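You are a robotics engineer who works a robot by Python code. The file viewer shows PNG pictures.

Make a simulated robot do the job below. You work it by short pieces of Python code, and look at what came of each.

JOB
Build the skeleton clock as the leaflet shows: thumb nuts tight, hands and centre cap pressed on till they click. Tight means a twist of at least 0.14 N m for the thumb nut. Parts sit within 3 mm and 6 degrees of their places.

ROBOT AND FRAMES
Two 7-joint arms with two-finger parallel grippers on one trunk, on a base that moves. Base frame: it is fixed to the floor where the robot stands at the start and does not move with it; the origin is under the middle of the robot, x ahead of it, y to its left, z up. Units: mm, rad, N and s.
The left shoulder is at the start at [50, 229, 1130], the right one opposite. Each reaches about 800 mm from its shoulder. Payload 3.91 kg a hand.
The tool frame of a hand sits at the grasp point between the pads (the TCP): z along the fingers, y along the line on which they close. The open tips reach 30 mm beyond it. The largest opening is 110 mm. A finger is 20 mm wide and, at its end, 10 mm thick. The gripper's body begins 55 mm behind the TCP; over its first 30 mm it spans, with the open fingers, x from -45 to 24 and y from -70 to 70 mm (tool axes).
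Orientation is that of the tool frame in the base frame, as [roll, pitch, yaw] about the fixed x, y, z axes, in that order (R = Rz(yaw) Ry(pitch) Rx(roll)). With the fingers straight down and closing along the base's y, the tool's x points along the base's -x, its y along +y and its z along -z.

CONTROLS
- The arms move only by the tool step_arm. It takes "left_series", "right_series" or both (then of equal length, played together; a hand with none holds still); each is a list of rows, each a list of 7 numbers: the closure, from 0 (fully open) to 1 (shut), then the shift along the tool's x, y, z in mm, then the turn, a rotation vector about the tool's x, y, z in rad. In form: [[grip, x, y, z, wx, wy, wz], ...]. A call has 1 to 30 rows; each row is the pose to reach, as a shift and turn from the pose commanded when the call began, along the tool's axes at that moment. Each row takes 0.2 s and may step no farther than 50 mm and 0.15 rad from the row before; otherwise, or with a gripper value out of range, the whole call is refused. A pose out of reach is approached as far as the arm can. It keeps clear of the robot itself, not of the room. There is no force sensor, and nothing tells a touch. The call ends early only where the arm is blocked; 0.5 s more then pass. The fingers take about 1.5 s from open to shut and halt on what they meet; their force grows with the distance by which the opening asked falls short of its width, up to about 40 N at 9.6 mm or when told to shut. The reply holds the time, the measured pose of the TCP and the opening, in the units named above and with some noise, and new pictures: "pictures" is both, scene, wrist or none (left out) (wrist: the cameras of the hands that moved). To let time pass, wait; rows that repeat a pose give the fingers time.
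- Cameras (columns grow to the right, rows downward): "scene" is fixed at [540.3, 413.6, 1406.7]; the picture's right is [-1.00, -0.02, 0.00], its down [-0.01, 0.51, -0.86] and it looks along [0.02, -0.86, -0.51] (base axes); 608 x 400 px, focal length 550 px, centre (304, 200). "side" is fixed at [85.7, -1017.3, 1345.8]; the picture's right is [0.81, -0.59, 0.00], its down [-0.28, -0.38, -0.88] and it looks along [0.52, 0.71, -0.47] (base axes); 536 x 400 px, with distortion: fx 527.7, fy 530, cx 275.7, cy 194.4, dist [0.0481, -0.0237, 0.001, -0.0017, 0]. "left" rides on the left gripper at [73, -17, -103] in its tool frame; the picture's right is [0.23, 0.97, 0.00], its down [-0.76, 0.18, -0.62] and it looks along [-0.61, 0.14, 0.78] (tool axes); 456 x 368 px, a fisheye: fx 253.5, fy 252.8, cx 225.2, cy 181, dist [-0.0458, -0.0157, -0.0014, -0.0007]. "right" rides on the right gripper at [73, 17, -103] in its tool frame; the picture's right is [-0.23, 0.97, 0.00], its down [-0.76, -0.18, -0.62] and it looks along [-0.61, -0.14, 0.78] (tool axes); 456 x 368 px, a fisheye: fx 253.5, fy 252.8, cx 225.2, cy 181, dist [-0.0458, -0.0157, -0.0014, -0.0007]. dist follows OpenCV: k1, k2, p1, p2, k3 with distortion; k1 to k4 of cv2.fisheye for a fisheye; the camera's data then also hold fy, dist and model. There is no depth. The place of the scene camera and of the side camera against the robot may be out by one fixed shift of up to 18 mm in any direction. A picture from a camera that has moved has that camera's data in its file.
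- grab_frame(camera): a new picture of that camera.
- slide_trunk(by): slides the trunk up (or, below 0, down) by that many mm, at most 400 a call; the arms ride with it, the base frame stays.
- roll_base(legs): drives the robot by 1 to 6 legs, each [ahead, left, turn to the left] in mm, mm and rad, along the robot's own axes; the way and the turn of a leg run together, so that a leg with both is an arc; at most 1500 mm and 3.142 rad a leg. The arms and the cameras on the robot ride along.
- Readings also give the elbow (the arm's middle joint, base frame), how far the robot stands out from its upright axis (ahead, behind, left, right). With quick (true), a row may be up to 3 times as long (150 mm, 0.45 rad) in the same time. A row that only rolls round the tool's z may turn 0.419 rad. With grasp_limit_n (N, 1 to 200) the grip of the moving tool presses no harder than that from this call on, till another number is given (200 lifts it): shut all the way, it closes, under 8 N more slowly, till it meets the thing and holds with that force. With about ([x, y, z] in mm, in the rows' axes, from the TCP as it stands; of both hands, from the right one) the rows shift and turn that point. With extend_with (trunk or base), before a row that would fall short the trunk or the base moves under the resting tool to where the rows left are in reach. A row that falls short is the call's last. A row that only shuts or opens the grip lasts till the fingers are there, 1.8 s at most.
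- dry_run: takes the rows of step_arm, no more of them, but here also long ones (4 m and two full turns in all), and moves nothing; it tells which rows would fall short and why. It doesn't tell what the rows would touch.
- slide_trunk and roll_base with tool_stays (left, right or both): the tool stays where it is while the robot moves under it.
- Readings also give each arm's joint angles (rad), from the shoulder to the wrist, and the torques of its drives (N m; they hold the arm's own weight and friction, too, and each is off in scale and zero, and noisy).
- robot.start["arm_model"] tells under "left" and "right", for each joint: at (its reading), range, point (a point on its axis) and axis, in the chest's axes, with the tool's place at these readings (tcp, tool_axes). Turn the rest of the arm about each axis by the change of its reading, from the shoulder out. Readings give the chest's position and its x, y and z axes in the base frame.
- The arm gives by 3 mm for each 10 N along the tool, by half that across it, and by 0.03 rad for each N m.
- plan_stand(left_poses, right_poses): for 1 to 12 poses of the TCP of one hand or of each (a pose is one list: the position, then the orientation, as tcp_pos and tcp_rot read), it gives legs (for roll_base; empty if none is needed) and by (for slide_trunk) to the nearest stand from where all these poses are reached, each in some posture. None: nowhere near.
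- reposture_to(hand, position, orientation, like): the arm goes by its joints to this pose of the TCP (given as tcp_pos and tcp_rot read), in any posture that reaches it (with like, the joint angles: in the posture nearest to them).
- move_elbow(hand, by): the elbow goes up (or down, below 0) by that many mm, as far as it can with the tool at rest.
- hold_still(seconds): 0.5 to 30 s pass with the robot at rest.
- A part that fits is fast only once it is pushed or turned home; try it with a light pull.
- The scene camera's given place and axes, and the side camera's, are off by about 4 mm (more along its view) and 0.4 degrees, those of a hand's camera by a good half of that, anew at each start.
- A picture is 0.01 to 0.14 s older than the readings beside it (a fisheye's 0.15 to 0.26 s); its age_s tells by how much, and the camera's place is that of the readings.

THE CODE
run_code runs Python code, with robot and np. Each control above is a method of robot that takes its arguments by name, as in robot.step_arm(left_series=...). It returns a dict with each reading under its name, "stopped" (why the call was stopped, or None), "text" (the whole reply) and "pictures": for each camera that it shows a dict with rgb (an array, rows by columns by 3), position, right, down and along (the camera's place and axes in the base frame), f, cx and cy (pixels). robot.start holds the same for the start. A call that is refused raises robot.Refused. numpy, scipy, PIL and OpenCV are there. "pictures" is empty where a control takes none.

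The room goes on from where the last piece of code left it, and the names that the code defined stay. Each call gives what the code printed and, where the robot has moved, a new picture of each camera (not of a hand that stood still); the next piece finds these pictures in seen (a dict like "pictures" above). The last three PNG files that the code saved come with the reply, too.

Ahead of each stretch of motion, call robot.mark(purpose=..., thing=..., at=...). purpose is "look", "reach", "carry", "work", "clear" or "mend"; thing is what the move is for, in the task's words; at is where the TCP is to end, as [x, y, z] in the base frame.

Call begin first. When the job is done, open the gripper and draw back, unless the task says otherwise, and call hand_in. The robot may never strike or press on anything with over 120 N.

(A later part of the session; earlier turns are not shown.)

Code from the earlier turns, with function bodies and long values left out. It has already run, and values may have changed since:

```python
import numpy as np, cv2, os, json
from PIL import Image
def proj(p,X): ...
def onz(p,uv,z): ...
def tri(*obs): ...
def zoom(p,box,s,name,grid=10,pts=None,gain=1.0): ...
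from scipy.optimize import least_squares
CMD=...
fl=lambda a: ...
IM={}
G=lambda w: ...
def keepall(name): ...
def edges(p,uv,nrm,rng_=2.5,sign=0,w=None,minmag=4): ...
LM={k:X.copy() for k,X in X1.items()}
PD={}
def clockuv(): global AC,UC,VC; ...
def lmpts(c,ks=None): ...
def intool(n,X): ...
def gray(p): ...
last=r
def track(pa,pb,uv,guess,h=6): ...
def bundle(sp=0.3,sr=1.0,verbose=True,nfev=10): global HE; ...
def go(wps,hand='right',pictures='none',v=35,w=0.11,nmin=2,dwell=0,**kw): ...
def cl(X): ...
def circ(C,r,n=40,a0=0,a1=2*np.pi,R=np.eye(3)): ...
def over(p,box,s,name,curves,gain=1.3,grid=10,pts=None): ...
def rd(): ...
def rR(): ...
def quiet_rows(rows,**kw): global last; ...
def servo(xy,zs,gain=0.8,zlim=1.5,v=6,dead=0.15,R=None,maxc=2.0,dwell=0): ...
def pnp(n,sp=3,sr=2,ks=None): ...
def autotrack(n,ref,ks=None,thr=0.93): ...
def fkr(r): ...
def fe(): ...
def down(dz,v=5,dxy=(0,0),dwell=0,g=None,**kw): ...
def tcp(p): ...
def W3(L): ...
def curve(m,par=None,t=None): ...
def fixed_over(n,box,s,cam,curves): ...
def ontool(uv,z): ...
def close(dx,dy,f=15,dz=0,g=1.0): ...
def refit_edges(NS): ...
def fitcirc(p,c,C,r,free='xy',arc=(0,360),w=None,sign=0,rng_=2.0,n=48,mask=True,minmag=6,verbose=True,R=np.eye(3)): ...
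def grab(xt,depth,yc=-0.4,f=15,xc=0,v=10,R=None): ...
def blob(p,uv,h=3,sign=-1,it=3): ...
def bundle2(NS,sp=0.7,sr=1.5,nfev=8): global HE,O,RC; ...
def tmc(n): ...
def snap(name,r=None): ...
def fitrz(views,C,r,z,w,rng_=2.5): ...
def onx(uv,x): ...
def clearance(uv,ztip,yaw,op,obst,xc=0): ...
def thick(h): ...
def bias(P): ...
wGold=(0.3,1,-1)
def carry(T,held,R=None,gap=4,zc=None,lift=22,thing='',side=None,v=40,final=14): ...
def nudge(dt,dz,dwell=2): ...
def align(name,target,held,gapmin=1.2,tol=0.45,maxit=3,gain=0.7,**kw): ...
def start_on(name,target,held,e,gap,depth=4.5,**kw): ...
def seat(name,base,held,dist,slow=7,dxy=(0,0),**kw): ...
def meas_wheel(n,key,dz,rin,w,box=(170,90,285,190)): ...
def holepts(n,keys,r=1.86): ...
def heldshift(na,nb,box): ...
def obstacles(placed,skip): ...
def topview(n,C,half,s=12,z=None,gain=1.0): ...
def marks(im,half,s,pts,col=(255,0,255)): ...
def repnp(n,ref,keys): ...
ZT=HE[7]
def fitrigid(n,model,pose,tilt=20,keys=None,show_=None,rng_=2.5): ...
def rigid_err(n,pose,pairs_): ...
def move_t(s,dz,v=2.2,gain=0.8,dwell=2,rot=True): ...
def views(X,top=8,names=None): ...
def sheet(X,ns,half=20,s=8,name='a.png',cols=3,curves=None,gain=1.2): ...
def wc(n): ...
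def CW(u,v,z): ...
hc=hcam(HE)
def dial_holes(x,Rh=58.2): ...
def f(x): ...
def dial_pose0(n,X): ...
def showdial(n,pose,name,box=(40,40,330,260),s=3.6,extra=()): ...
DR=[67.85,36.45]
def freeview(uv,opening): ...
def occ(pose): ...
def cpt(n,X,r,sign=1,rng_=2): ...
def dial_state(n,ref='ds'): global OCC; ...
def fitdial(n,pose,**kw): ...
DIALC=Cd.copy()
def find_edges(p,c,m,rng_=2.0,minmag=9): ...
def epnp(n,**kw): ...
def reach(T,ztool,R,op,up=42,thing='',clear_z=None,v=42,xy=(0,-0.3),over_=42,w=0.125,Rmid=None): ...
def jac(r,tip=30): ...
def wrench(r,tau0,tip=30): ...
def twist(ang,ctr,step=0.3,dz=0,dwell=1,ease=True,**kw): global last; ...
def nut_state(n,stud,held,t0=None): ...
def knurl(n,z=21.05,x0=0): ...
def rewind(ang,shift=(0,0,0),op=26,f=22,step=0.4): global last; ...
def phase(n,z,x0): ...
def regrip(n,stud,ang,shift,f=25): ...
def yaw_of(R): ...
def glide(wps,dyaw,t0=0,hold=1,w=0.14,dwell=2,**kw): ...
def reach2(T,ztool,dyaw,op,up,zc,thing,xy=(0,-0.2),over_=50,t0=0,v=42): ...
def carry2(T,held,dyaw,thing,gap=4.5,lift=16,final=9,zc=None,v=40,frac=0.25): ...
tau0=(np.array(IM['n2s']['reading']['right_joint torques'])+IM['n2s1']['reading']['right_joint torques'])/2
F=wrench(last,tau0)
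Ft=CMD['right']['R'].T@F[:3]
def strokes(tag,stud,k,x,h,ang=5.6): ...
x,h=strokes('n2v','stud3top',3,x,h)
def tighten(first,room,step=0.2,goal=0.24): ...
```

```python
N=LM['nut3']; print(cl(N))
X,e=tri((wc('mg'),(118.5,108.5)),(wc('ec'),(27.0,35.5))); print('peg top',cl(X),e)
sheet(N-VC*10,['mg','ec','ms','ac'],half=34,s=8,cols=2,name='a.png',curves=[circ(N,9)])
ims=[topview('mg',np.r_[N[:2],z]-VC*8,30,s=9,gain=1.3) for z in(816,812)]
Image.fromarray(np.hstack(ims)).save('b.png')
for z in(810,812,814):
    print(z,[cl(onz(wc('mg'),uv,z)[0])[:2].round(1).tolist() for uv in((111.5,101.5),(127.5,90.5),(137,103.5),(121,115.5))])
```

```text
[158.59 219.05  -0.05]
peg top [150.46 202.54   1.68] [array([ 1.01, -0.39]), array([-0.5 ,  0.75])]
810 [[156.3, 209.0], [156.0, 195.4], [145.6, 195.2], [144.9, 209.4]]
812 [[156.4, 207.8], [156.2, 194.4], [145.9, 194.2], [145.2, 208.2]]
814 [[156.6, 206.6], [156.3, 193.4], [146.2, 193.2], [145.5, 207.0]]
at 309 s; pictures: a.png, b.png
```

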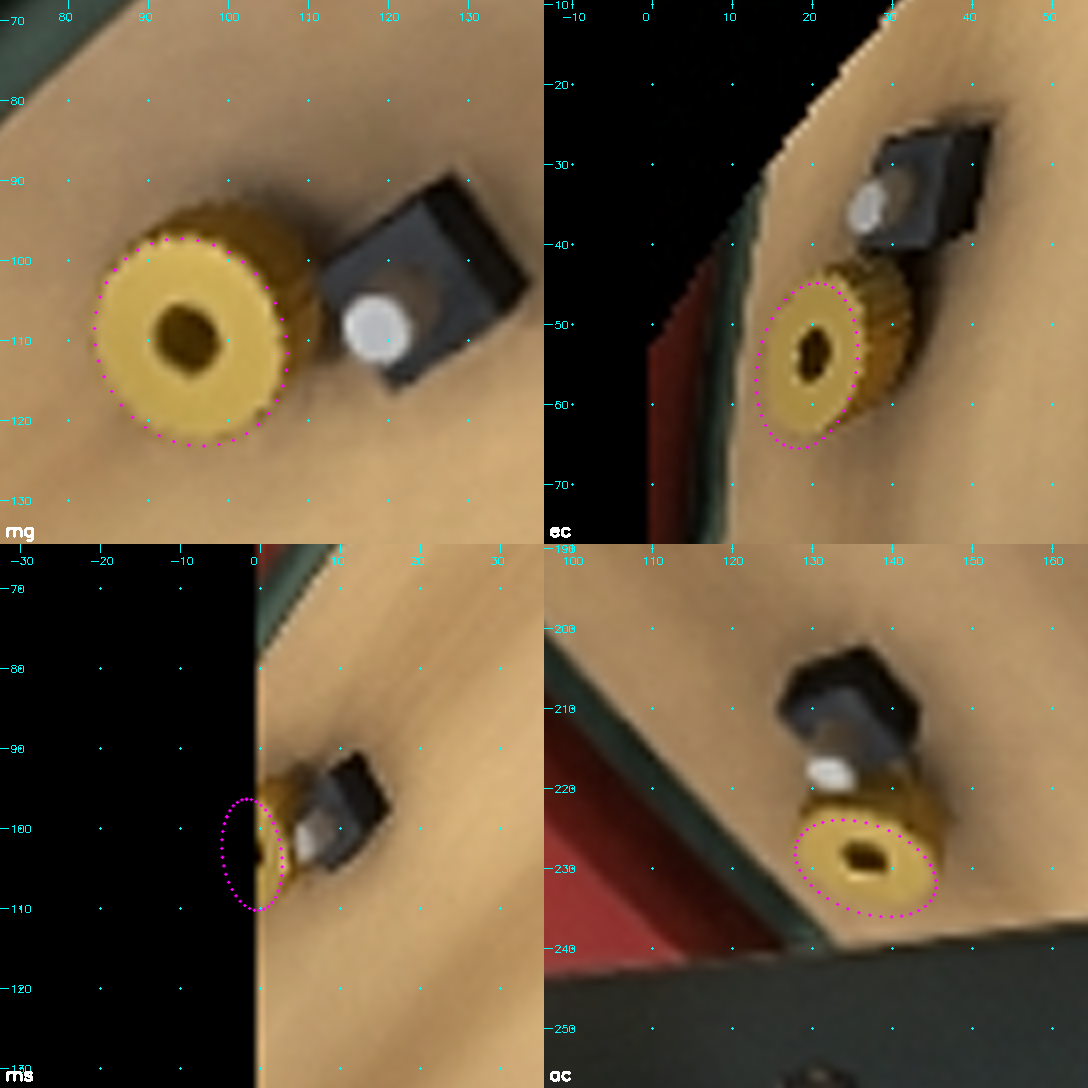

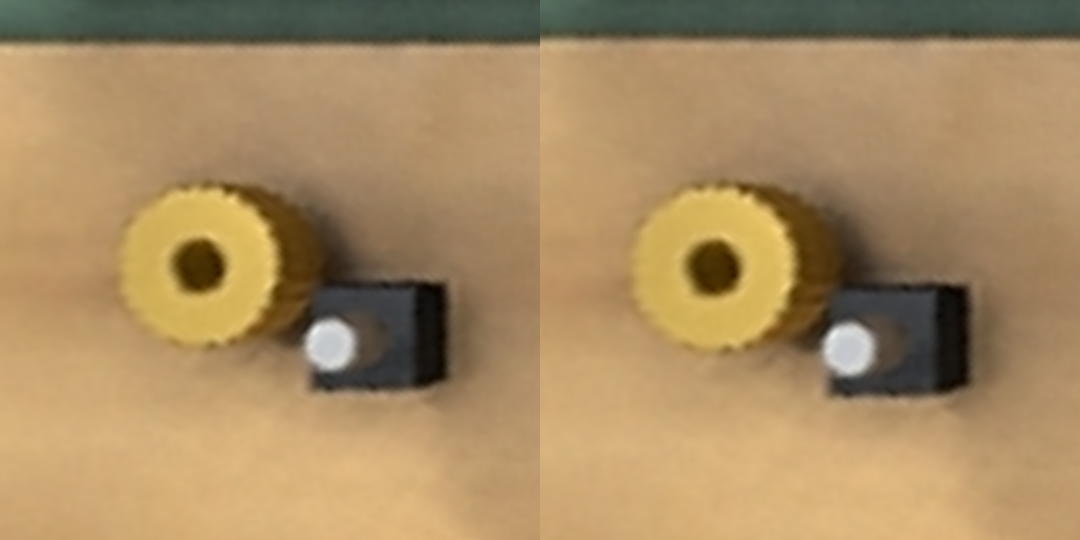

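```python
robot.mark(purpose='clear',thing='thumb nut',at=fl(CMD['right']['P']+[0,0,16]))
r=quiet_rows([[G(27),0,0,0,0,0,0]])
y0=yaw_of(CMD['right']['R'])-AC; print(np.degrees(y0))
r=reach2(LM['nut3'],ZT-6.0,np.radians(62)-y0,27,16,CMD['right']['P'][2]+24,'thumb nut',over_=50,xy=(0.5,-0.2))
```

```text
-7.307624510759434
rows 15
t 312.8 stopped None tcp [ 753.2 -213.   838.7] err [ 1.67 -0.15 -0.08] rot err mrad [-1.95  0.75  1.94] open 26.4
   q [1.407, 0.265, -1.602, 1.084, 1.464, -1.433, -0.086] tau [16.68, -0.17, 5.65, 0.89, -0.06, 0.01, 0.06] chest [186.9, -128.9, 1123.0]
at 313 s; pictures: scene, right, side
```

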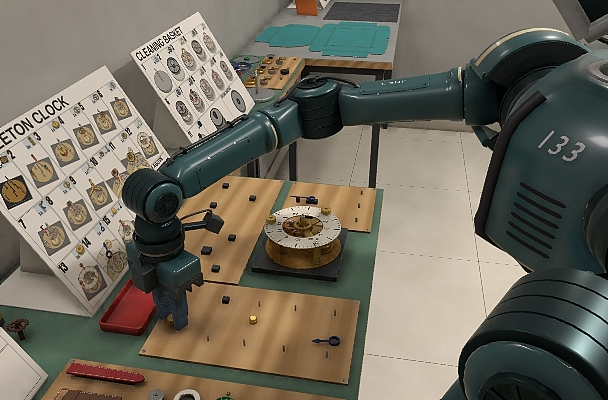

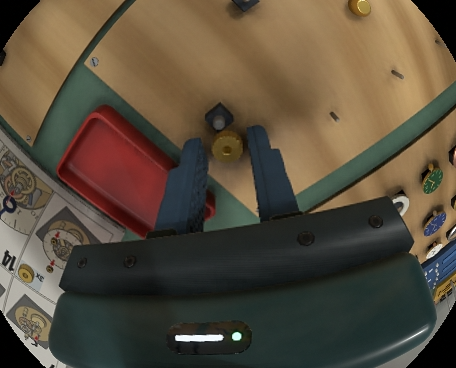

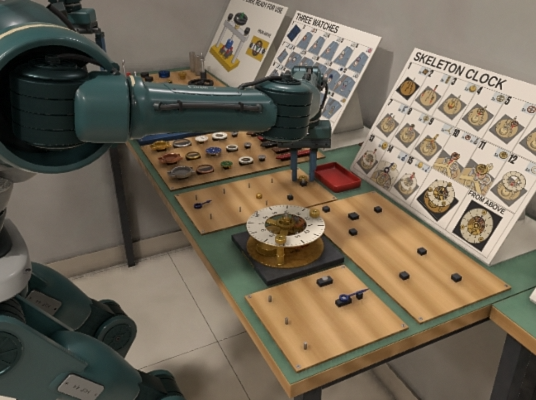

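```python
keepall('n3g'); epnp('n3g',sp=2); c=wc('n3g'); print(lmpts(c,['screwA_farR','screwB2','cap','nut3']))
o={'screwA_farR':(95.3,61.8)}; epnp('n3g',sp=2,pts=o); print('tmc',tmc('n3g'),fe()); c=wc('n3g')
xt=intool('n3g',LM['nut3']); print(xt)
t1=fitcirc(IM['n3g'],hc,xt,2.85,'xyr',sign=-1,mask=False,minmag=3); t2=fitcirc(IM['n3g'],hc,t1[:3],8.75,'xyr',w=wGold,mask=False,minmag=3)
over(IM['n3g'],(0,0,456,260),2.6,'a.png',[lmpts(c)],grid=20)
over(IM['n3g'],(185,95,270,180),11,'b.png',[proj(hc,circ(t1[:3],t1[3])),proj(hc,circ(t1[:3],9)),proj(hc,circ(t1[:3]+[0,0,8],9))],gain=1.8);
```

```text
n3g d [ 0.38 -0.54  0.31 -0.13  0.06  0.35] sd [0.26 0.18 0.26] Aright:8/-0.0/0.0 Aleft:34/-0.0/0.0 Afar:25/0.0/0.1 Bleft:26/-0.1/0.1
[[ 94.33  61.28]
 [ 29.43 138.26]
 [362.77   6.25]
 [226.73 149.6 ]]
n3g d [ 0.26 -0.83  0.59 -0.04  0.12  0.25] sd [0.26 0.18 0.28] Aright:8/0.5/0.5 Aleft:34/0.0/0.1 Afar:25/0.1/0.1 Bleft:26/-0.5/0.5
tmc [ 1.93 -0.98  0.52] [ 0.91 -1.05  0.34]
[ 0.39  0.64 23.29]
circle [ 0.68  0.51 23.29  2.66] n 48 mad 0.11
circle [ 0.79  0.67 23.29  9.02] n 46 mad 0.13
at 313 s; pictures: a.png, b.png
```

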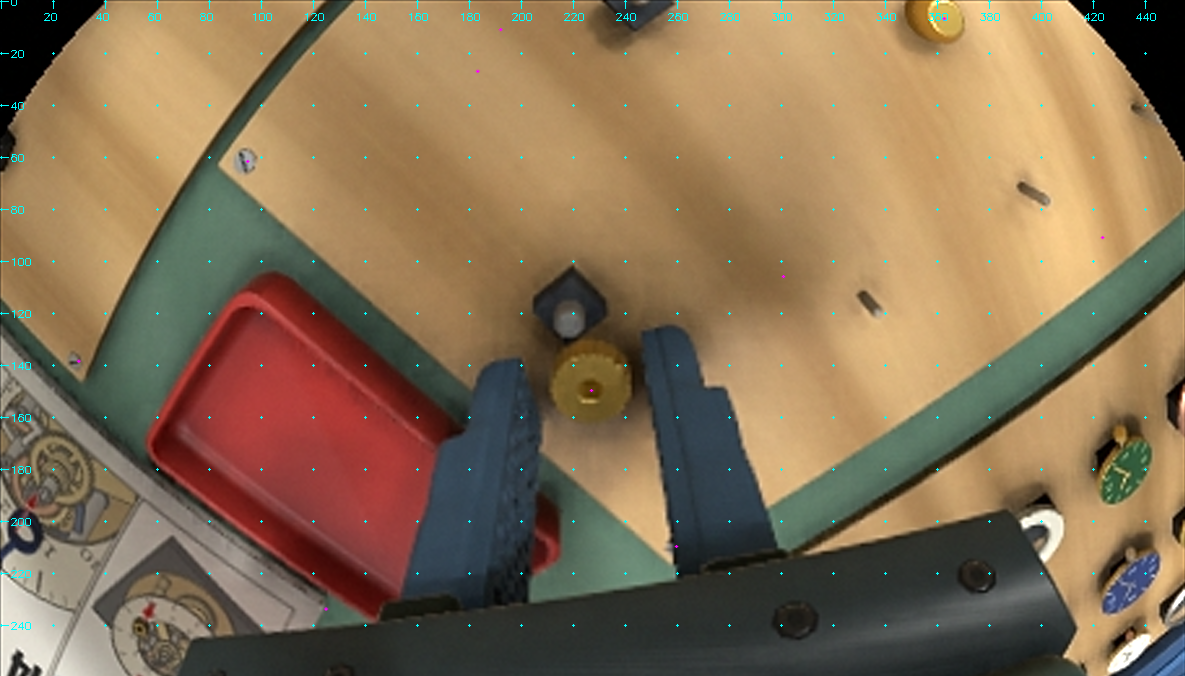

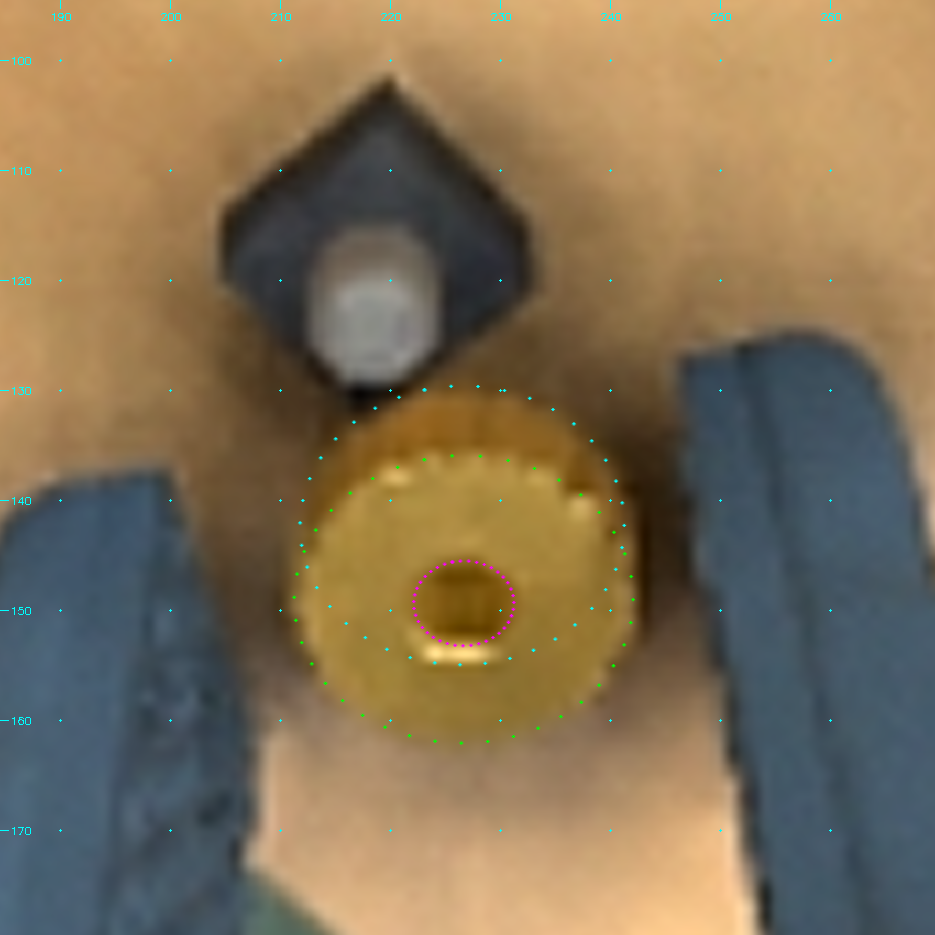

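```python
robot.mark(purpose='reach',thing='thumb nut',at=fl(CMD['right']['P']+CMD['right']['R']@np.r_[0.3,0.4,0.8]))
r=close(0.3,0.4,f=22,dz=0.8)
snap('n3c'); epnp('n3c',sp=2,d0=PD['n3g']); xt=intool('n3c',LM['nut3']); print(xt)
t1=fitcirc(IM['n3c'],hc,xt,8.85,'xy',w=wGold,mask=False,minmag=3); fitcirc(IM['n3c'],hc,xt,2.8,'xy',sign=-1,mask=False,minmag=3); top=t1[:3].copy(); held=top+[0,0,11.9]; print(held)
if 15<r['right_opening']<18.5 and np.abs(top[:2]).max()<2.5:
    r=carry2(LM['stud1top'],held,np.radians(233-62),'thumb nut',frac=0.3)
```

```text
t 313.8 stopped None tcp [ 752.3 -213.6  837.8] err [ 1.27 -0.76 -0.18] rot err mrad [-0.36 -0.47  1.94] open 17.1
   q [1.403, 0.264, -1.602, 1.084, 1.463, -1.431, -0.086] tau [16.89, -0.42, 5.8, 1.06, 0.02, -0.03, -0.02] chest [186.9, -128.9, 1123.0]
n3c d [ 0.99  0.17 -0.08 -0.11  0.11  0.4 ] sd [0.27 0.18 0.26] Aright:8/-0.0/0.0 Aleft:35/0.0/0.0 Afar:21/-0.0/0.1 Bleft:26/-0.1/0.2
[ 0.65  0.25 21.72]
circle [ 1.29 -0.05 21.72  8.85] n 41 mad 0.42
circle [ 0.82  0.2  21.72  2.8 ] n 48 mad 0.19
[ 1.29 -0.05 33.62]
rows 28
t 319.5 stopped None tcp [ 532.1 -350.6  904.1] err [-0.53  0.43 -0.63] rot err mrad [-1.89 -1.78 -1.57] open 17.1
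   q [1.543, 1.075, -1.653, 2.26, 1.491, -1.497, -2.71] tau [9.43, 0.47, 5.79, 0.94, -0.07, 0.05, 0.02] chest [187.5, -129.4, 1124.4]
at 320 s; pictures: scene, right, side
```

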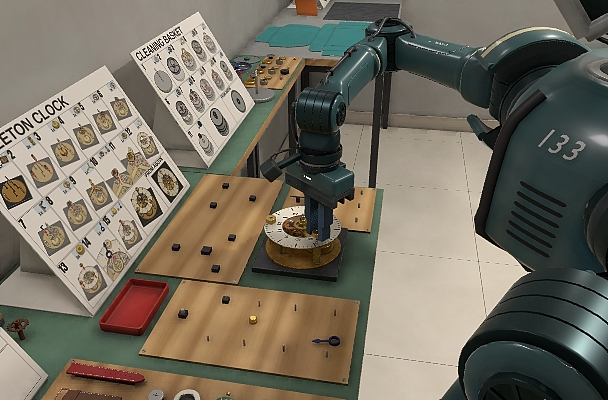

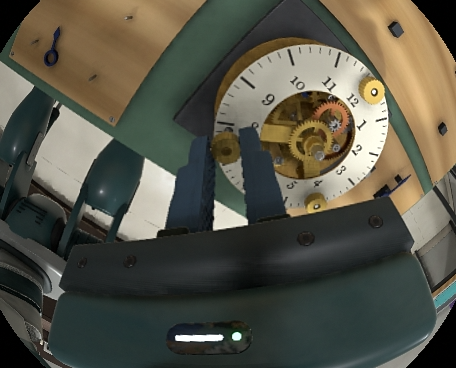

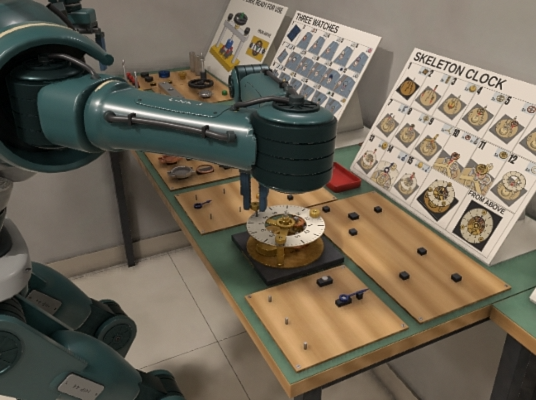

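```python
keepall('n3s'); epnp('n3s'); c=wc('n3s'); print('tmc',tmc('n3s'),'fe',fe()); x=intool('n3s',LM['stud1top'])
t1=fitcirc(IM['n3s'],hc,top,2.85,'xy',sign=-1,mask=False,minmag=3); held=np.array([t1[0],0.05,33.7]); print('stud-held',x-held)
over(IM['n3s'],(170,25,410,225),4.6,'a.png',[lmpts(c),proj(c,circ(DIALC,DR[0],120)),proj(c,circ(DIALC,DR[1],120)),proj(c,circ(LM['cbot'],68,120))],gain=1.2,grid=20)
B=np.r_[LM['stud1top'][:2],DIALC[2]]
over(IM['n3s'],(195,110,260,175),14,'b.png',[proj(hc,circ(t1[:3],t1[3])),proj(hc,circ(t1[:3]+[0,0,8],9)),proj(c,circ(B,2.3)),proj(c,circ(LM['stud1top'],2.3))],gain=1.4);
```

```text
n3s d [ 0.56  0.6   0.08 -1.6  -1.46  0.52] sd [0.11 0.07 0.12] rim:30/-0.1/0.4 Cfar:31/-0.5/0.5 Cright:5/-0.0/0.1 Aright:27/-0.3/0.3 Anear:33/0.2/0.2 Bnear:60/0.3/0.3 dialO:86/0.0/0.1 dialI:94/0.0/0.1
tmc [ 0.03  1.03 -0.55] fe [ 0.46 -0.16 -0.2 ]
circle [ 0.61  0.05 21.72  2.85] n 48 mad 0.38
stud-held [0.64 1.57 3.68]
at 320 s; pictures: a.png, b.png
```

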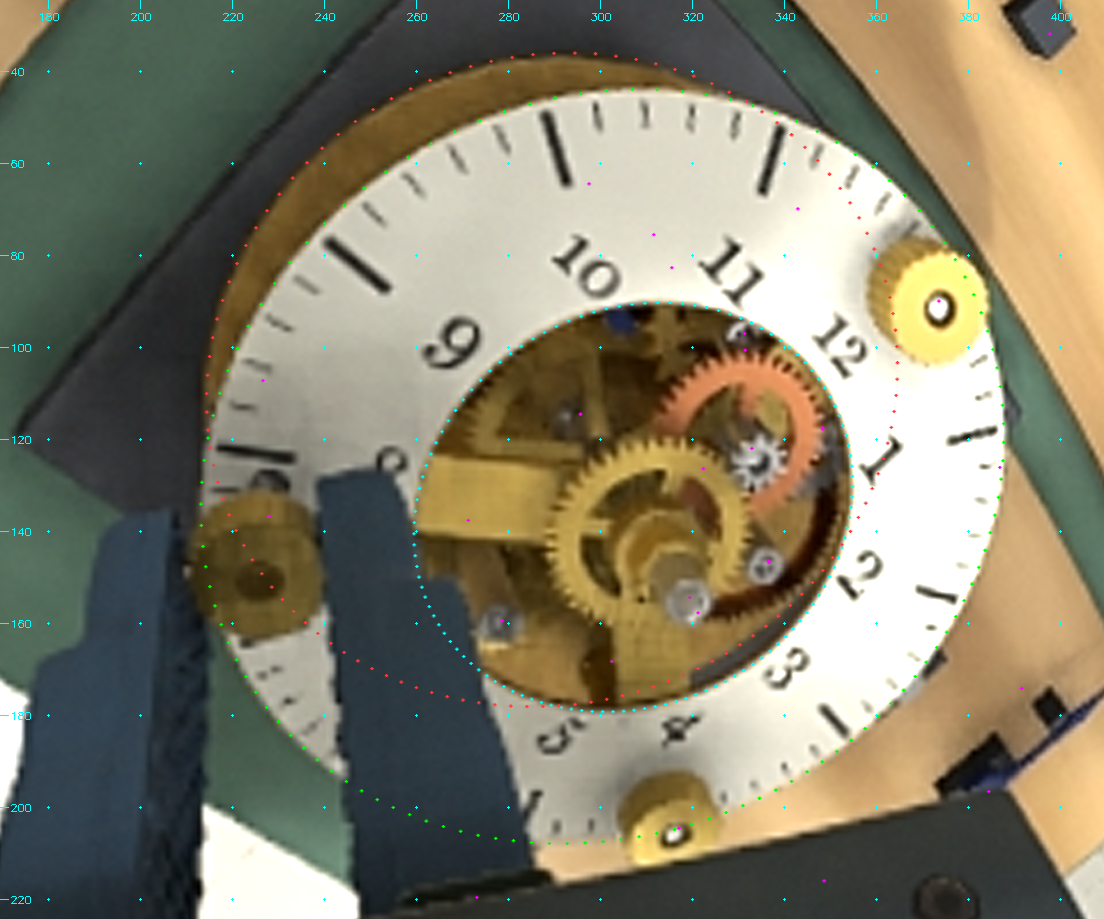

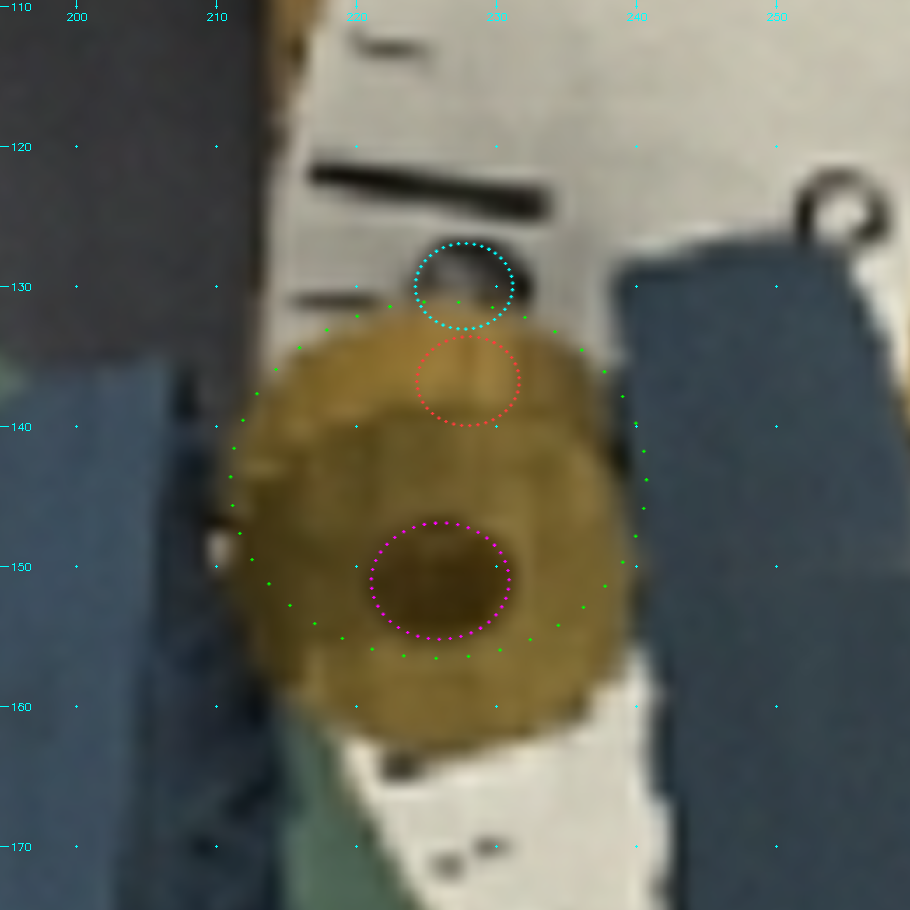

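```python
held=np.array([0.7,0.2,33.7]); e=(x-held)[:2]; nudge(0.65*e,2.2); snap('n3s1'); epnp('n3s1',verbose=False); x=intool('n3s1',LM['stud1top']); print('stud-held',x-held)
tau0=(np.array(IM['n3s']['reading']['right_joint torques'])+IM['n3s1']['reading']['right_joint torques'])/2; tau0[4:]=[-0.02,0.02,0.03]
e=(x-held)[:2]
if np.linalg.norm(e)<0.85:
    c=CMD['right']; down((x-held)[2]+6.6,v=2,dxy=(c['R']@np.r_[0.4*e,0])[:2],dwell=2); d,F=nut_state('n3i','stud1top',held)
```

```text
stud-held [0.65 0.31 1.93]
down 8.5 fk [ 534.16 -352.32  893.73] lag [ 0.12 -0.41 -0.46] fk-cmd [ 0.35 -0.95 -0.27] op 17.1 tau [10.21, 0.55, 6.36, 0.26, -0.49, 0.09, 0.02] 
n3i stud in tool [ 0.99  0.47 26.56] depth 7.14 nut in tool [0.35 0.07] F tool [ 1.16  1.81 -0.44] twist 0.01 q7 -2.716 tmc [-0.07  0.65 -0.63] yaw corr 3.1
at 322 s; pictures: scene, right, side
```

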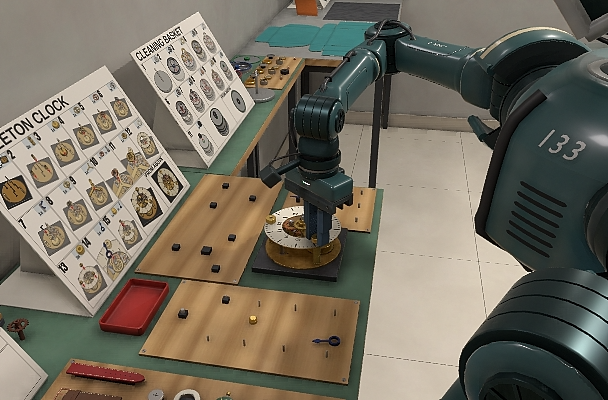

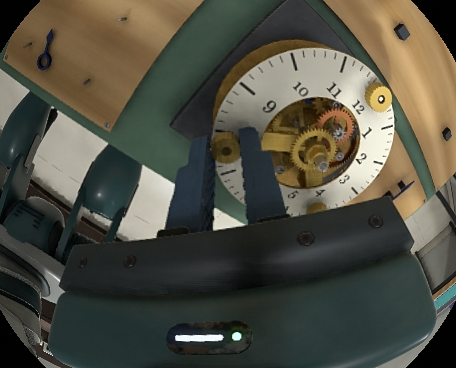

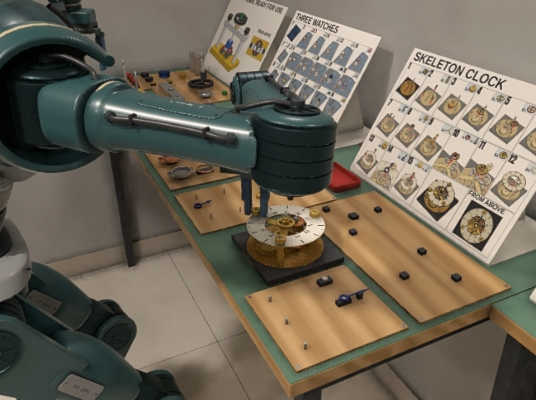

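```python
move_t(np.array([0.0,-0.2,0]),1.6,v=0.8,gain=1); d,F=nut_state('n3j','stud1top',held)
Image.fromarray(np.hstack([zoom(IM[n],(205,125,247,170),9,None,gain=1.8) for n in('n3s1','n3i','n3j')])).save('a.png')
```

```text
lag [-0.13 -0.14  1.46] tau [9.51, 0.14, 5.23, 0.09, -0.66, 0.39, 0.04] op 17.1
n3j stud in tool [ 1.01  0.47 26.46] depth 7.24 nut in tool [0.5 0.2] F tool [2.69 1.93 4.62] twist -0.01 q7 -2.716 tmc [0.02 0.52 0.87] yaw corr 3.0
at 323 s; pictures: scene, side, a.png
```

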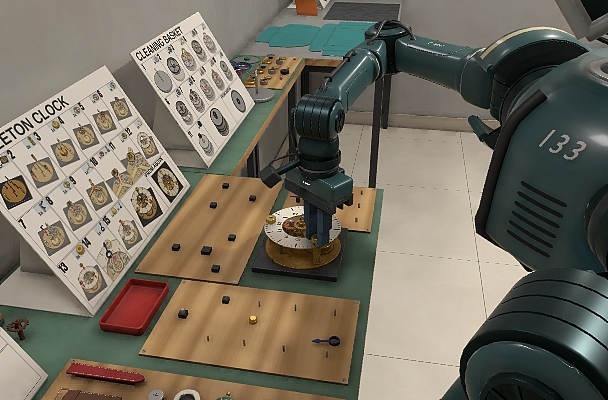

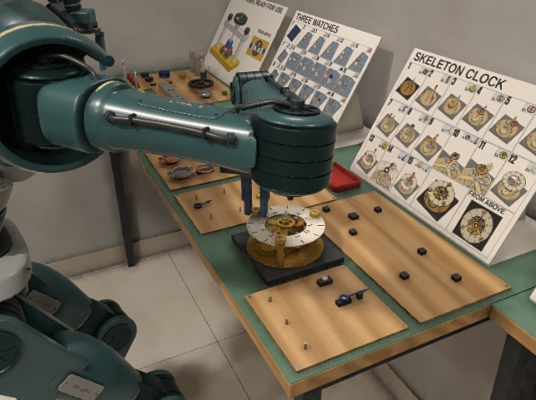

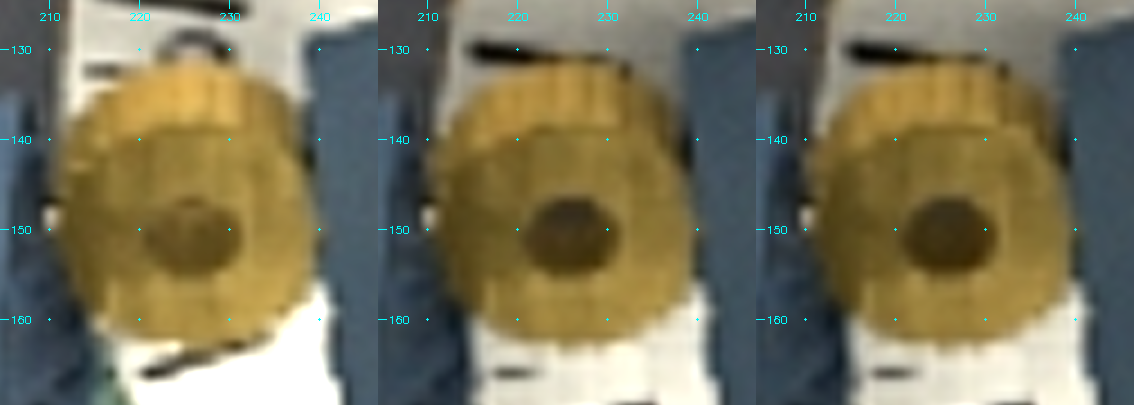

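```python
robot.mark(purpose='work',thing='thumb nut',at=fl(CMD['right']['P']-[0,0,3]))
r=twist(5.55,np.array([0.3,-0.1]),step=0.36,dz=0.6,dwell=0); F=wrench(last,tau0); Ft=CMD['right']['R'].T@F[:3]; print('F tool',Ft)
x,h=regrip('n3u','stud1top',5.6,(float(np.clip(-0.15*Ft[0],-0.6,0.6)),float(np.clip(-0.15*Ft[1],-0.6,0.6)),float(np.clip(-0.3*Ft[2],-2,0))+0.2))
if 3.5<h<6.2: x,h=strokes('n3v','stud1top',2,x,h)
```

```text
t 326.7  q [1.342, 1.073, -1.478, 2.248, 1.415, -1.552, 2.827] tau [7.54, 1.82, 4.6, 1.84, 0.38, -0.07, 0.11] rot err [-0.21 -2.58 -2.75] op 16.5
F tool [ 0.1  -1.99  3.36]
t 330.7 stopped None tcp [ 533.3 -349.9  893.3] err [-0.89  1.39  0.69] rot err mrad [-0.41 -0.43  4.43] open 25.6
   q [1.501, 1.072, -1.655, 2.248, 1.454, -1.48, -2.768] tau [9.04, -0.08, 5.95, 0.86, -0.08, 0.02, 0.07] chest [186.8, -127.5, 1126.0]
n3u stud in tool [ 0.94  0.65 25.76] nut top above stud top 3.60 nut y 0.00 tips above dial 6.3
n3u knurl ['0.8/-38', '0.9/145']
t 335.2  q [1.333, 1.073, -1.468, 2.241, 1.424, -1.555, 2.813] tau [8.64, 2.71, 5.71, -0.1, -0.6, -0.16, 0.06] rot err [5.35 4.18 3.26] op 16.8
t 339.3 stopped None tcp [ 536.6 -351.8  891.3] err [ 2.07 -0.18 -0.21] rot err mrad [-4.    1.6   9.43] open 25.9
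   q [1.487, 1.068, -1.639, 2.238, 1.452, -1.489, -2.779] tau [9.24, 1.07, 5.73, 1.33, -0.11, 0.11, 0.09] chest [187.6, -129.7, 1125.1]
n3v0 stud in tool [ 0.11 -1.18 24.4 ] nut top above stud top 2.61 nut y -1.66 tips above dial 5.0
n3v0 knurl ['0.7/-143', '0.2/3']
t 344.0  q [1.321, 1.07, -1.466, 2.241, 1.408, -1.552, 2.819] tau [9.86, 2.49, 6.16, -0.02, -0.55, -0.26, 0.07] rot err [4.03 0.27 3.25] op 16.8
t 348.1 stopped None tcp [ 536.1 -352.5  889.6] err [ 2.01 -1.31 -0.82] rot err mrad [-2.48 -2.6   3.43] open 26.1
   q [1.503, 1.07, -1.663, 2.244, 1.447, -1.475, -2.768] tau [8.85, 0.79, 5.77, 0.67, -0.03, 0.05, 0.06] chest [188.1, -129.2, 1124.9]
n3v1 stud in tool [ 0.16 -0.58 22.88] nut top above stud top 1.67 nut y -1.17 tips above dial 3.4
n3v1 knurl ['0.7/108', '1.2/-75']
at 348 s; pictures: scene, right, side
```

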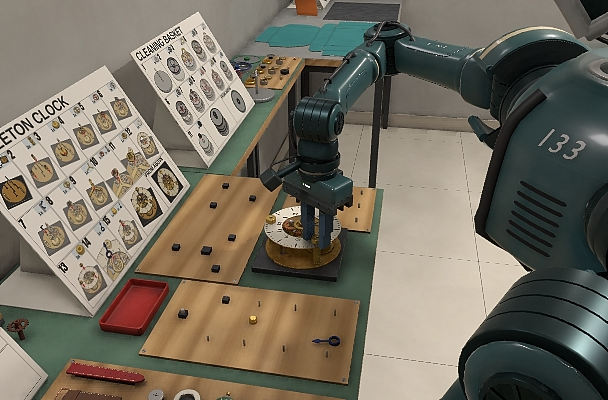

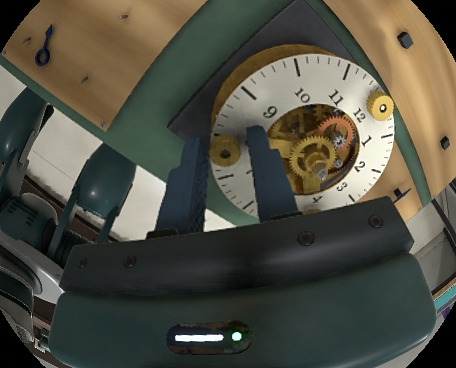

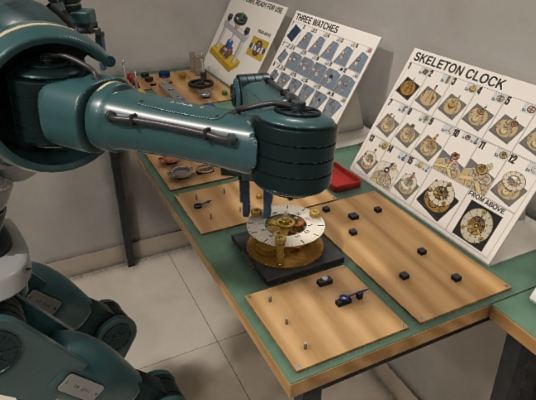

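```python
for n,stud in(('n1u','stud2top'),('n1w','stud2top'),('n1y','stud2top'),('n1aa','stud2top'),('n2u','stud3top'),('n2v0','stud3top'),('n2v1','stud3top'),('n2v2','stud3top'),('n3u','stud1top'),('n3v0','stud1top'),('n3v1','stud1top')):
    xx=intool(n,LM[stud]); t=fitcirc(IM[n],hc,np.r_[xx[:2],xx[2]-3.8],2.85,'xy',sign=-1,mask=False,verbose=False,arc=(70,290),minmag=3,rng_=2.5); uv=proj(hc,t[:3])[0]
    print(n,'%.2f'%np.interp(0,[(ontool(uv,xx[2]-z)-xx)[0] for z in(0,8)],[0,8]))
Image.fromarray(np.hstack([zoom(IM[n],(203,125,247,172),8,None,gain=1.8) for n in('n3u','n3v0','n3v1')])).save('a.png')
```

```text
n1u 5.05
n1w 4.45
n1y 3.53
n1aa 3.45
n2u 5.67
n2v0 5.10
n2v1 4.15
n2v2 3.20
n3u 4.50
n3v0 4.03
n3v1 3.55
at 348 s; pictures: a.png
```

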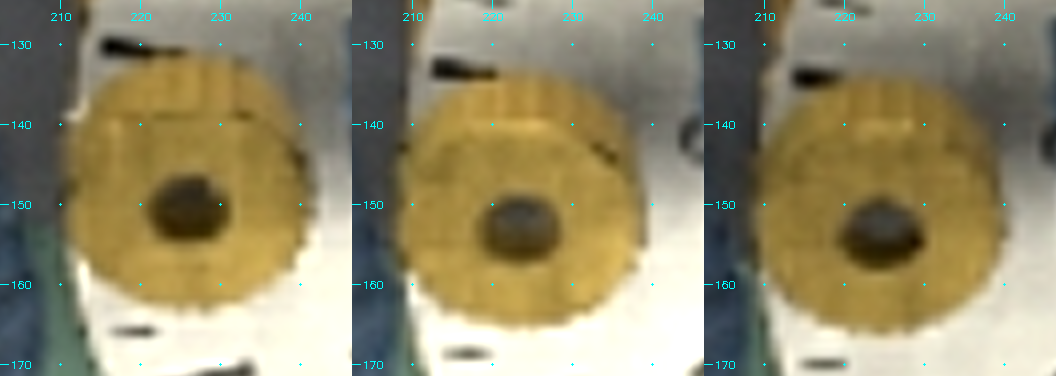

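```python
c=CMD['right']; quiet_rows([[c['g'],0,-0.5,-0.6,0,0,0],[1.0,0,-0.5,-0.6,0,0,0]],grasp_limit_n=38)
r=twist(5.6,np.array([0.1,0.0]),step=0.36,dz=0.6,dwell=0); snap('n3w'); phase('n3w',20.0,0)
```

```text
t 352.6  q [1.335, 1.068, -1.485, 2.241, 1.407, -1.55, 2.822] tau [9.12, 1.43, 5.99, 1.03, 0.04, 0.03, 0.04] rot err [-2.94  0.83  2.24] op 16.4
n3w knurl ['1.9/48', '0.9/-151']
at 353 s; pictures: scene, right, side
```

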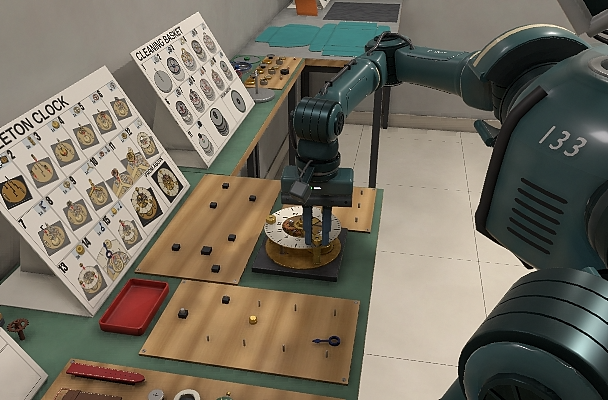

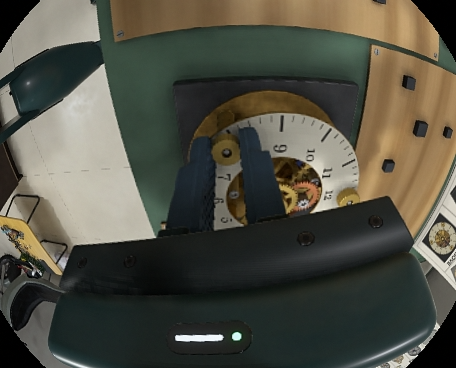

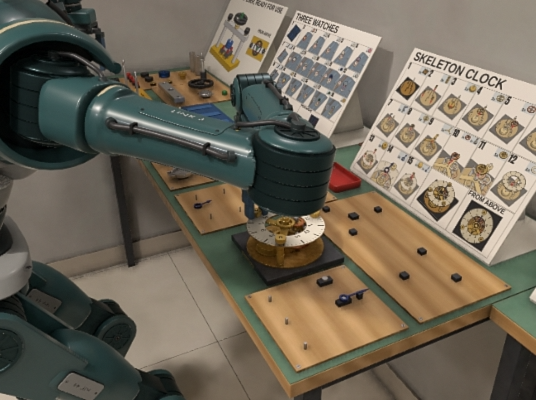

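```python
x,h=regrip('n3x','stud1top',5.6,(0,0,-0.5))
c=CMD['right']; dx=float(np.clip(0.6*(x[0]-0.35),-0.8,0.8)) if abs(x[0]-0.35)>0.6 else 0; dy=float(np.clip(0.6*(x[1]-0.2),-0.8,0.8)) if abs(x[1]-0.2)>0.6 else 0
quiet_rows(([[c['g'],dx,dy,0,0,0,0]] if dx or dy else [])+[[1.0,dx,dy,0,0,0,0]],grasp_limit_n=38)
r=tighten(3.5,5.65)
```

```text
t 356.7 stopped None tcp [ 533.7 -351.7  890.9] err [-0.09 -0.83 -0.02] rot err mrad [-1.89  2.37  2.43] open 25.4
   q [1.487, 1.073, -1.646, 2.246, 1.449, -1.482, -2.77] tau [9.94, 0.2, 5.73, 0.78, -0.05, 0.02, -0.03] chest [186.8, -128.0, 1124.9]
n3x stud in tool [ 0.96  0.75 23.61] nut top above stud top 2.07 nut y 0.46 tips above dial 4.2
n3x knurl ['0.4/-58', '0.6/98']
t 360.2  q [1.381, 1.07, -1.538, 2.241, 1.415, -1.52, 0.712] tau [9.18, 2.42, 5.69, -0.49, -0.66, -0.26, 0.39] rot err [ 0.97 -0.64 13.43] op 15.9
turned 3.5 twist 0.39
at 360 s; pictures: scene, right, side
```

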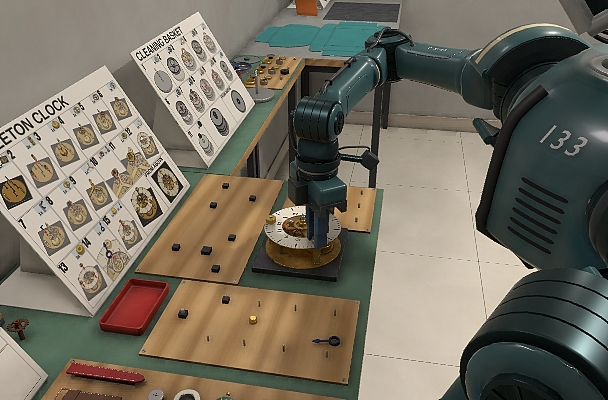

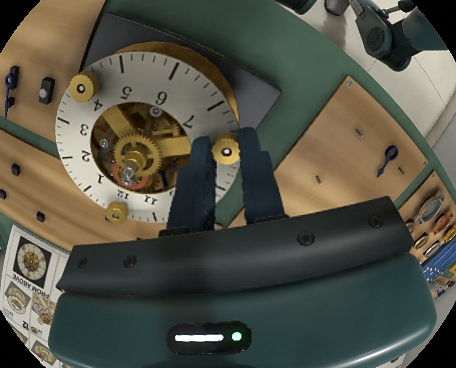

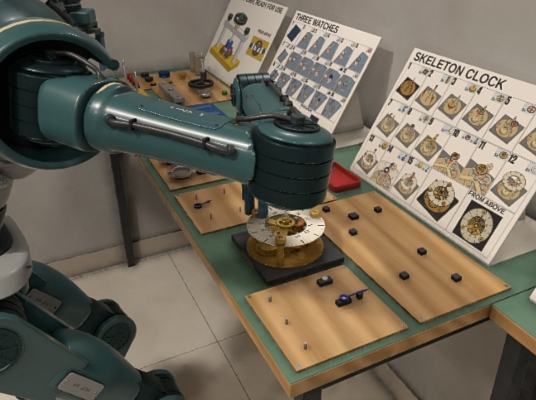

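```python
H=LM['hourhand']; print(cl(H)); print(views(H,14))
sheet(H+UC*10,['gg','eg','wc','n3s'],half=36,s=7,cols=2,name='a.png',curves=[circ(H,7.2),circ(H,5.2)],gain=1.4)
ims=[topview(n,H+UC*8,40,s=6,gain=1.3) for n in('gg','eg','n3s')]; Image.fromarray(np.hstack(ims)).save('b.png')
```

```text
[-87.21 215.09  -8.48]
[(156, 'gc', [293.0, 17.0], 75, 79, False), (158, 'gg', [290.0, 19.0], 76, 78, False), (190, 'ec', [329.0, 122.0], 56, 156, False), (192, 'eg', [328.0, 120.0], 57, 156, False), (196, 'wc', [284.0, 170.0], 52, 67, False), (218, 'leaf0', [245.0, 120.0], 55, 125, True), (226, 'ac', [391.0, 138.0], 44, 127, False), (227, 'ag', [388.0, 136.0], 45, 127, False), (244, 'n3v1', [42.0, 56.0], 49, 134, False), (244, 'n3x', [44.0, 52.0], 50, 134, False), (246, 'n3u', [44.0, 54.0], 50, 134, False), (246, 'n3v0', [42.0, 56.0], 49, 134, False), (248, 'n3j', [43.0, 61.0], 50, 134, False), (249, 'n3i', [44.0, 60.0], 49, 134, False)]
at 360 s; pictures: a.png, b.png
```

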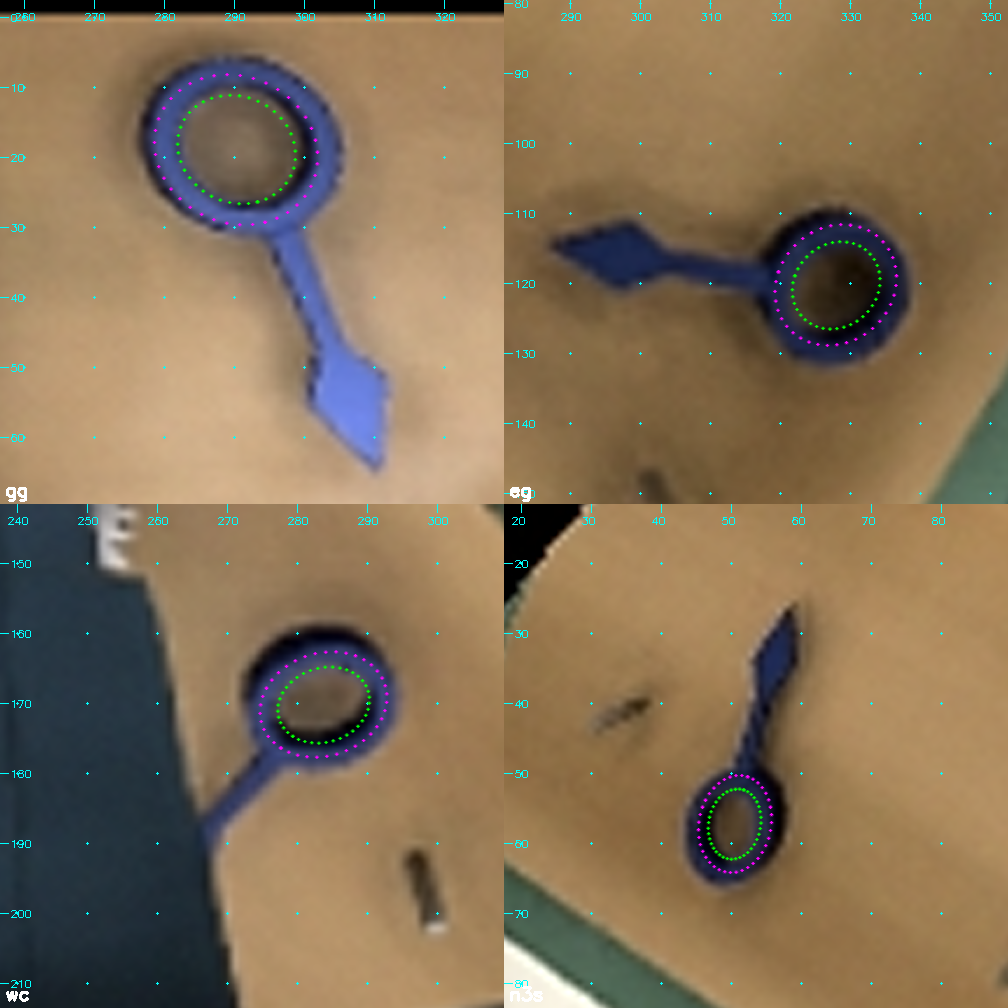

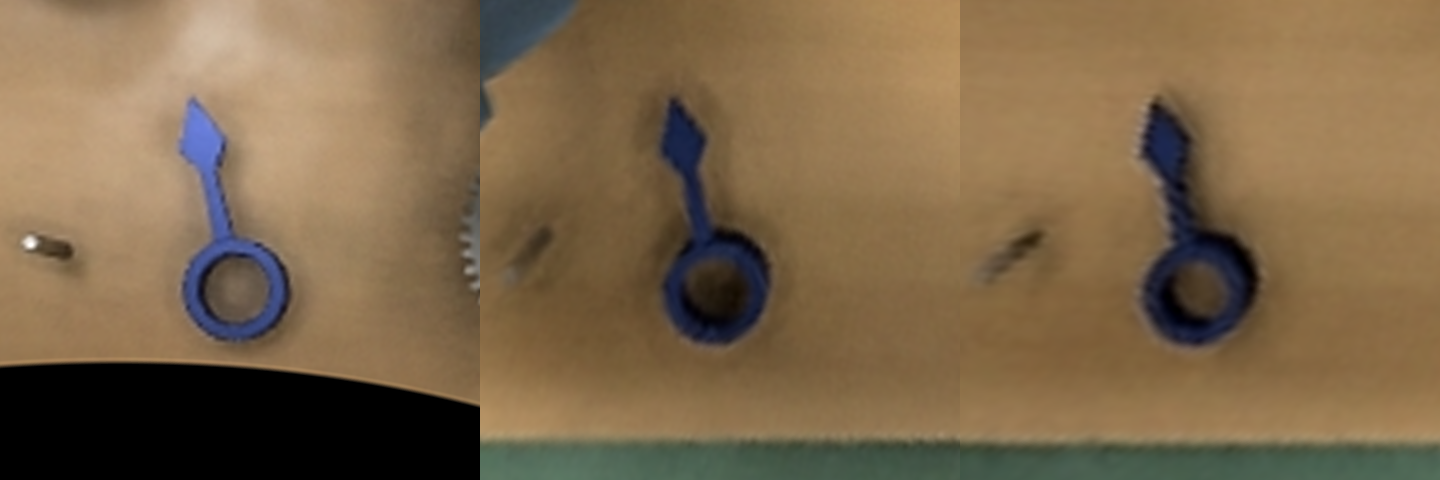

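```python
wBlue=np.array([-1.0,-0.3,1.3])
X,e=tri((wc('gg'),(310.6,64.6)),(wc('eg'),(286.8,114.6)),(wc('n3s'),(59.0,25.8))); HT=X; print('tip',cl(X),e)
def ringfit(ns,X0,ro,ri,h):
    x=np.r_[X0,ro,ri,h]; t=np.linspace(0,2*np.pi,64,endpoint=False); cs=np.stack([np.cos(t),np.sin(t),0*t],1)
    for it in range(3):
        E=[]
        for n in ns:
            c=wc(n); v=c['position']-x[:3]; near=cs@(v/np.linalg.norm(v[:2]))*1.0; near=cs[:,:2]@(v[:2]/np.linalg.norm(v[:2]))
            for j,sg in((3,1),(4,-1)):
                low=((near>0) if j==3 else (near<0)).astype(float); M=x[:3]+cs*x[j]-low[:,None]*[0,0,x[5]]; a=proj(c,M); nr=proj(c,M-cs*0.1)-a; nr/=np.linalg.norm(nr,axis=1,keepdims=True)
                e,ok,mag=edges(IM[n],a,nr,2.0,w=sg*np.array([-1,-0.5,0.5]),minmag=4); ok&=(np.abs(near)>0.25)&freeview(a,IM[n]['reading']['right_opening']); E.append((c,j,cs[ok],low[ok],e[ok],nr[ok]))
        f=lambda x:np.concatenate([((proj(c,x[:3]+d*x[j]-lo[:,None]*[0,0,x[5]])-e)*nr).sum(1) for c,j,d,lo,e,nr in E])
        s=least_squares(f,x,loss='cauchy',f_scale=0.4); x=s.x
    print(x,'mad',np.median(np.abs(s.fun)).round(2)); return x
xr=ringfit(['gg','eg','wc','n3s','ag'],LM['hourhand'],8.6,5.7,4.0); print(cl(xr[:3])); d=HT-xr[:3]; print('length',np.hypot(*d[:2]),'heading',np.degrees(np.arctan2(d[1],d[0])-AC))
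zoom(IM['gg'],(320,5,360,45),12,'a.png');
print(proj(wc('gg'),CW(-81,242,-12)),proj(wc('wc'),CW(-81,242,-12)))
print(cl(onz(wc('wc'),(297.0,191.5),804.1)[0]),cl(onz(wc('n3s'),(37.6,39.8),804.1)[0]))
b=onz(wc('wc'),(297.0,191.5),804.1)[0]; print([(z,proj(wc('wc'),b+[0,0,z]).round(1)) for z in(12,15,18)])
```

```text
tip [-55.6  223.2   -9.18] [array([-0.34, -0.23]), array([ 0.05, -0.22]), array([-0.23, -0.22])]
[ 509.49 -175.82  808.48    8.56    5.79    3.67] mad 0.2
[-87.55 215.71  -7.57]
length 32.8138501164738 heading 13.197220054355554
[[330.27  25.53]] [[295.68 190.15]]
[-80.98 244.09 -11.95] [-80.16 245.06 -11.95]
[(12, array([[300.1, 201.1]])), (15, array([[300.9, 203.6]])), (18, array([[301.7, 206.1]]))]
at 360 s; pictures: a.png
```

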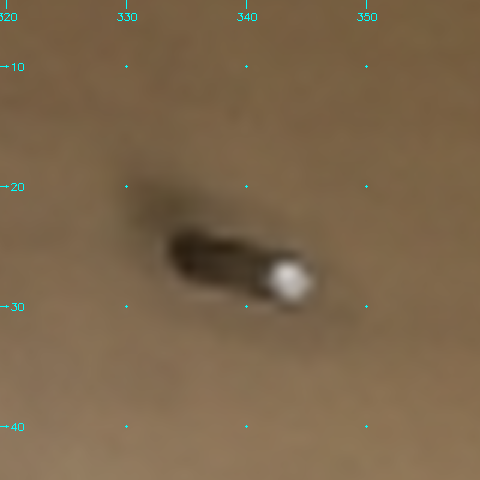

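```python
LM['hourhand']=np.r_[xr[:2],808.3]; LM['hourtip']=HT.copy()
robot.mark(purpose='clear',thing='thumb nut',at=fl(CMD['right']['P']+[0,0,16]))
r=quiet_rows([[G(24),0,0,0,0,0,0]])
y0=yaw_of(CMD['right']['R'])-AC; print(np.degrees(y0))
r=reach2(LM['hourhand'],ZT+4.0,np.radians(193)-y0,24,16,CMD['right']['P'][2]+22,'hour hand',over_=40,xy=(0.5,0))
```

```text
35.32956067986597
rows 26
t 366.1 stopped None tcp [ 509.8 -174.9  841.6] err [1.42 1.19 0.02] rot err mrad [-3.41 -3.21  3.56] open 23.9
   q [1.389, 0.447, -1.731, 2.089, 1.307, -1.45, -1.531] tau [11.81, 0.67, 5.84, 2.01, -0.06, 0.0, 0.02] chest [187.8, -128.7, 1129.0]
at 366 s; pictures: scene, right, side
```

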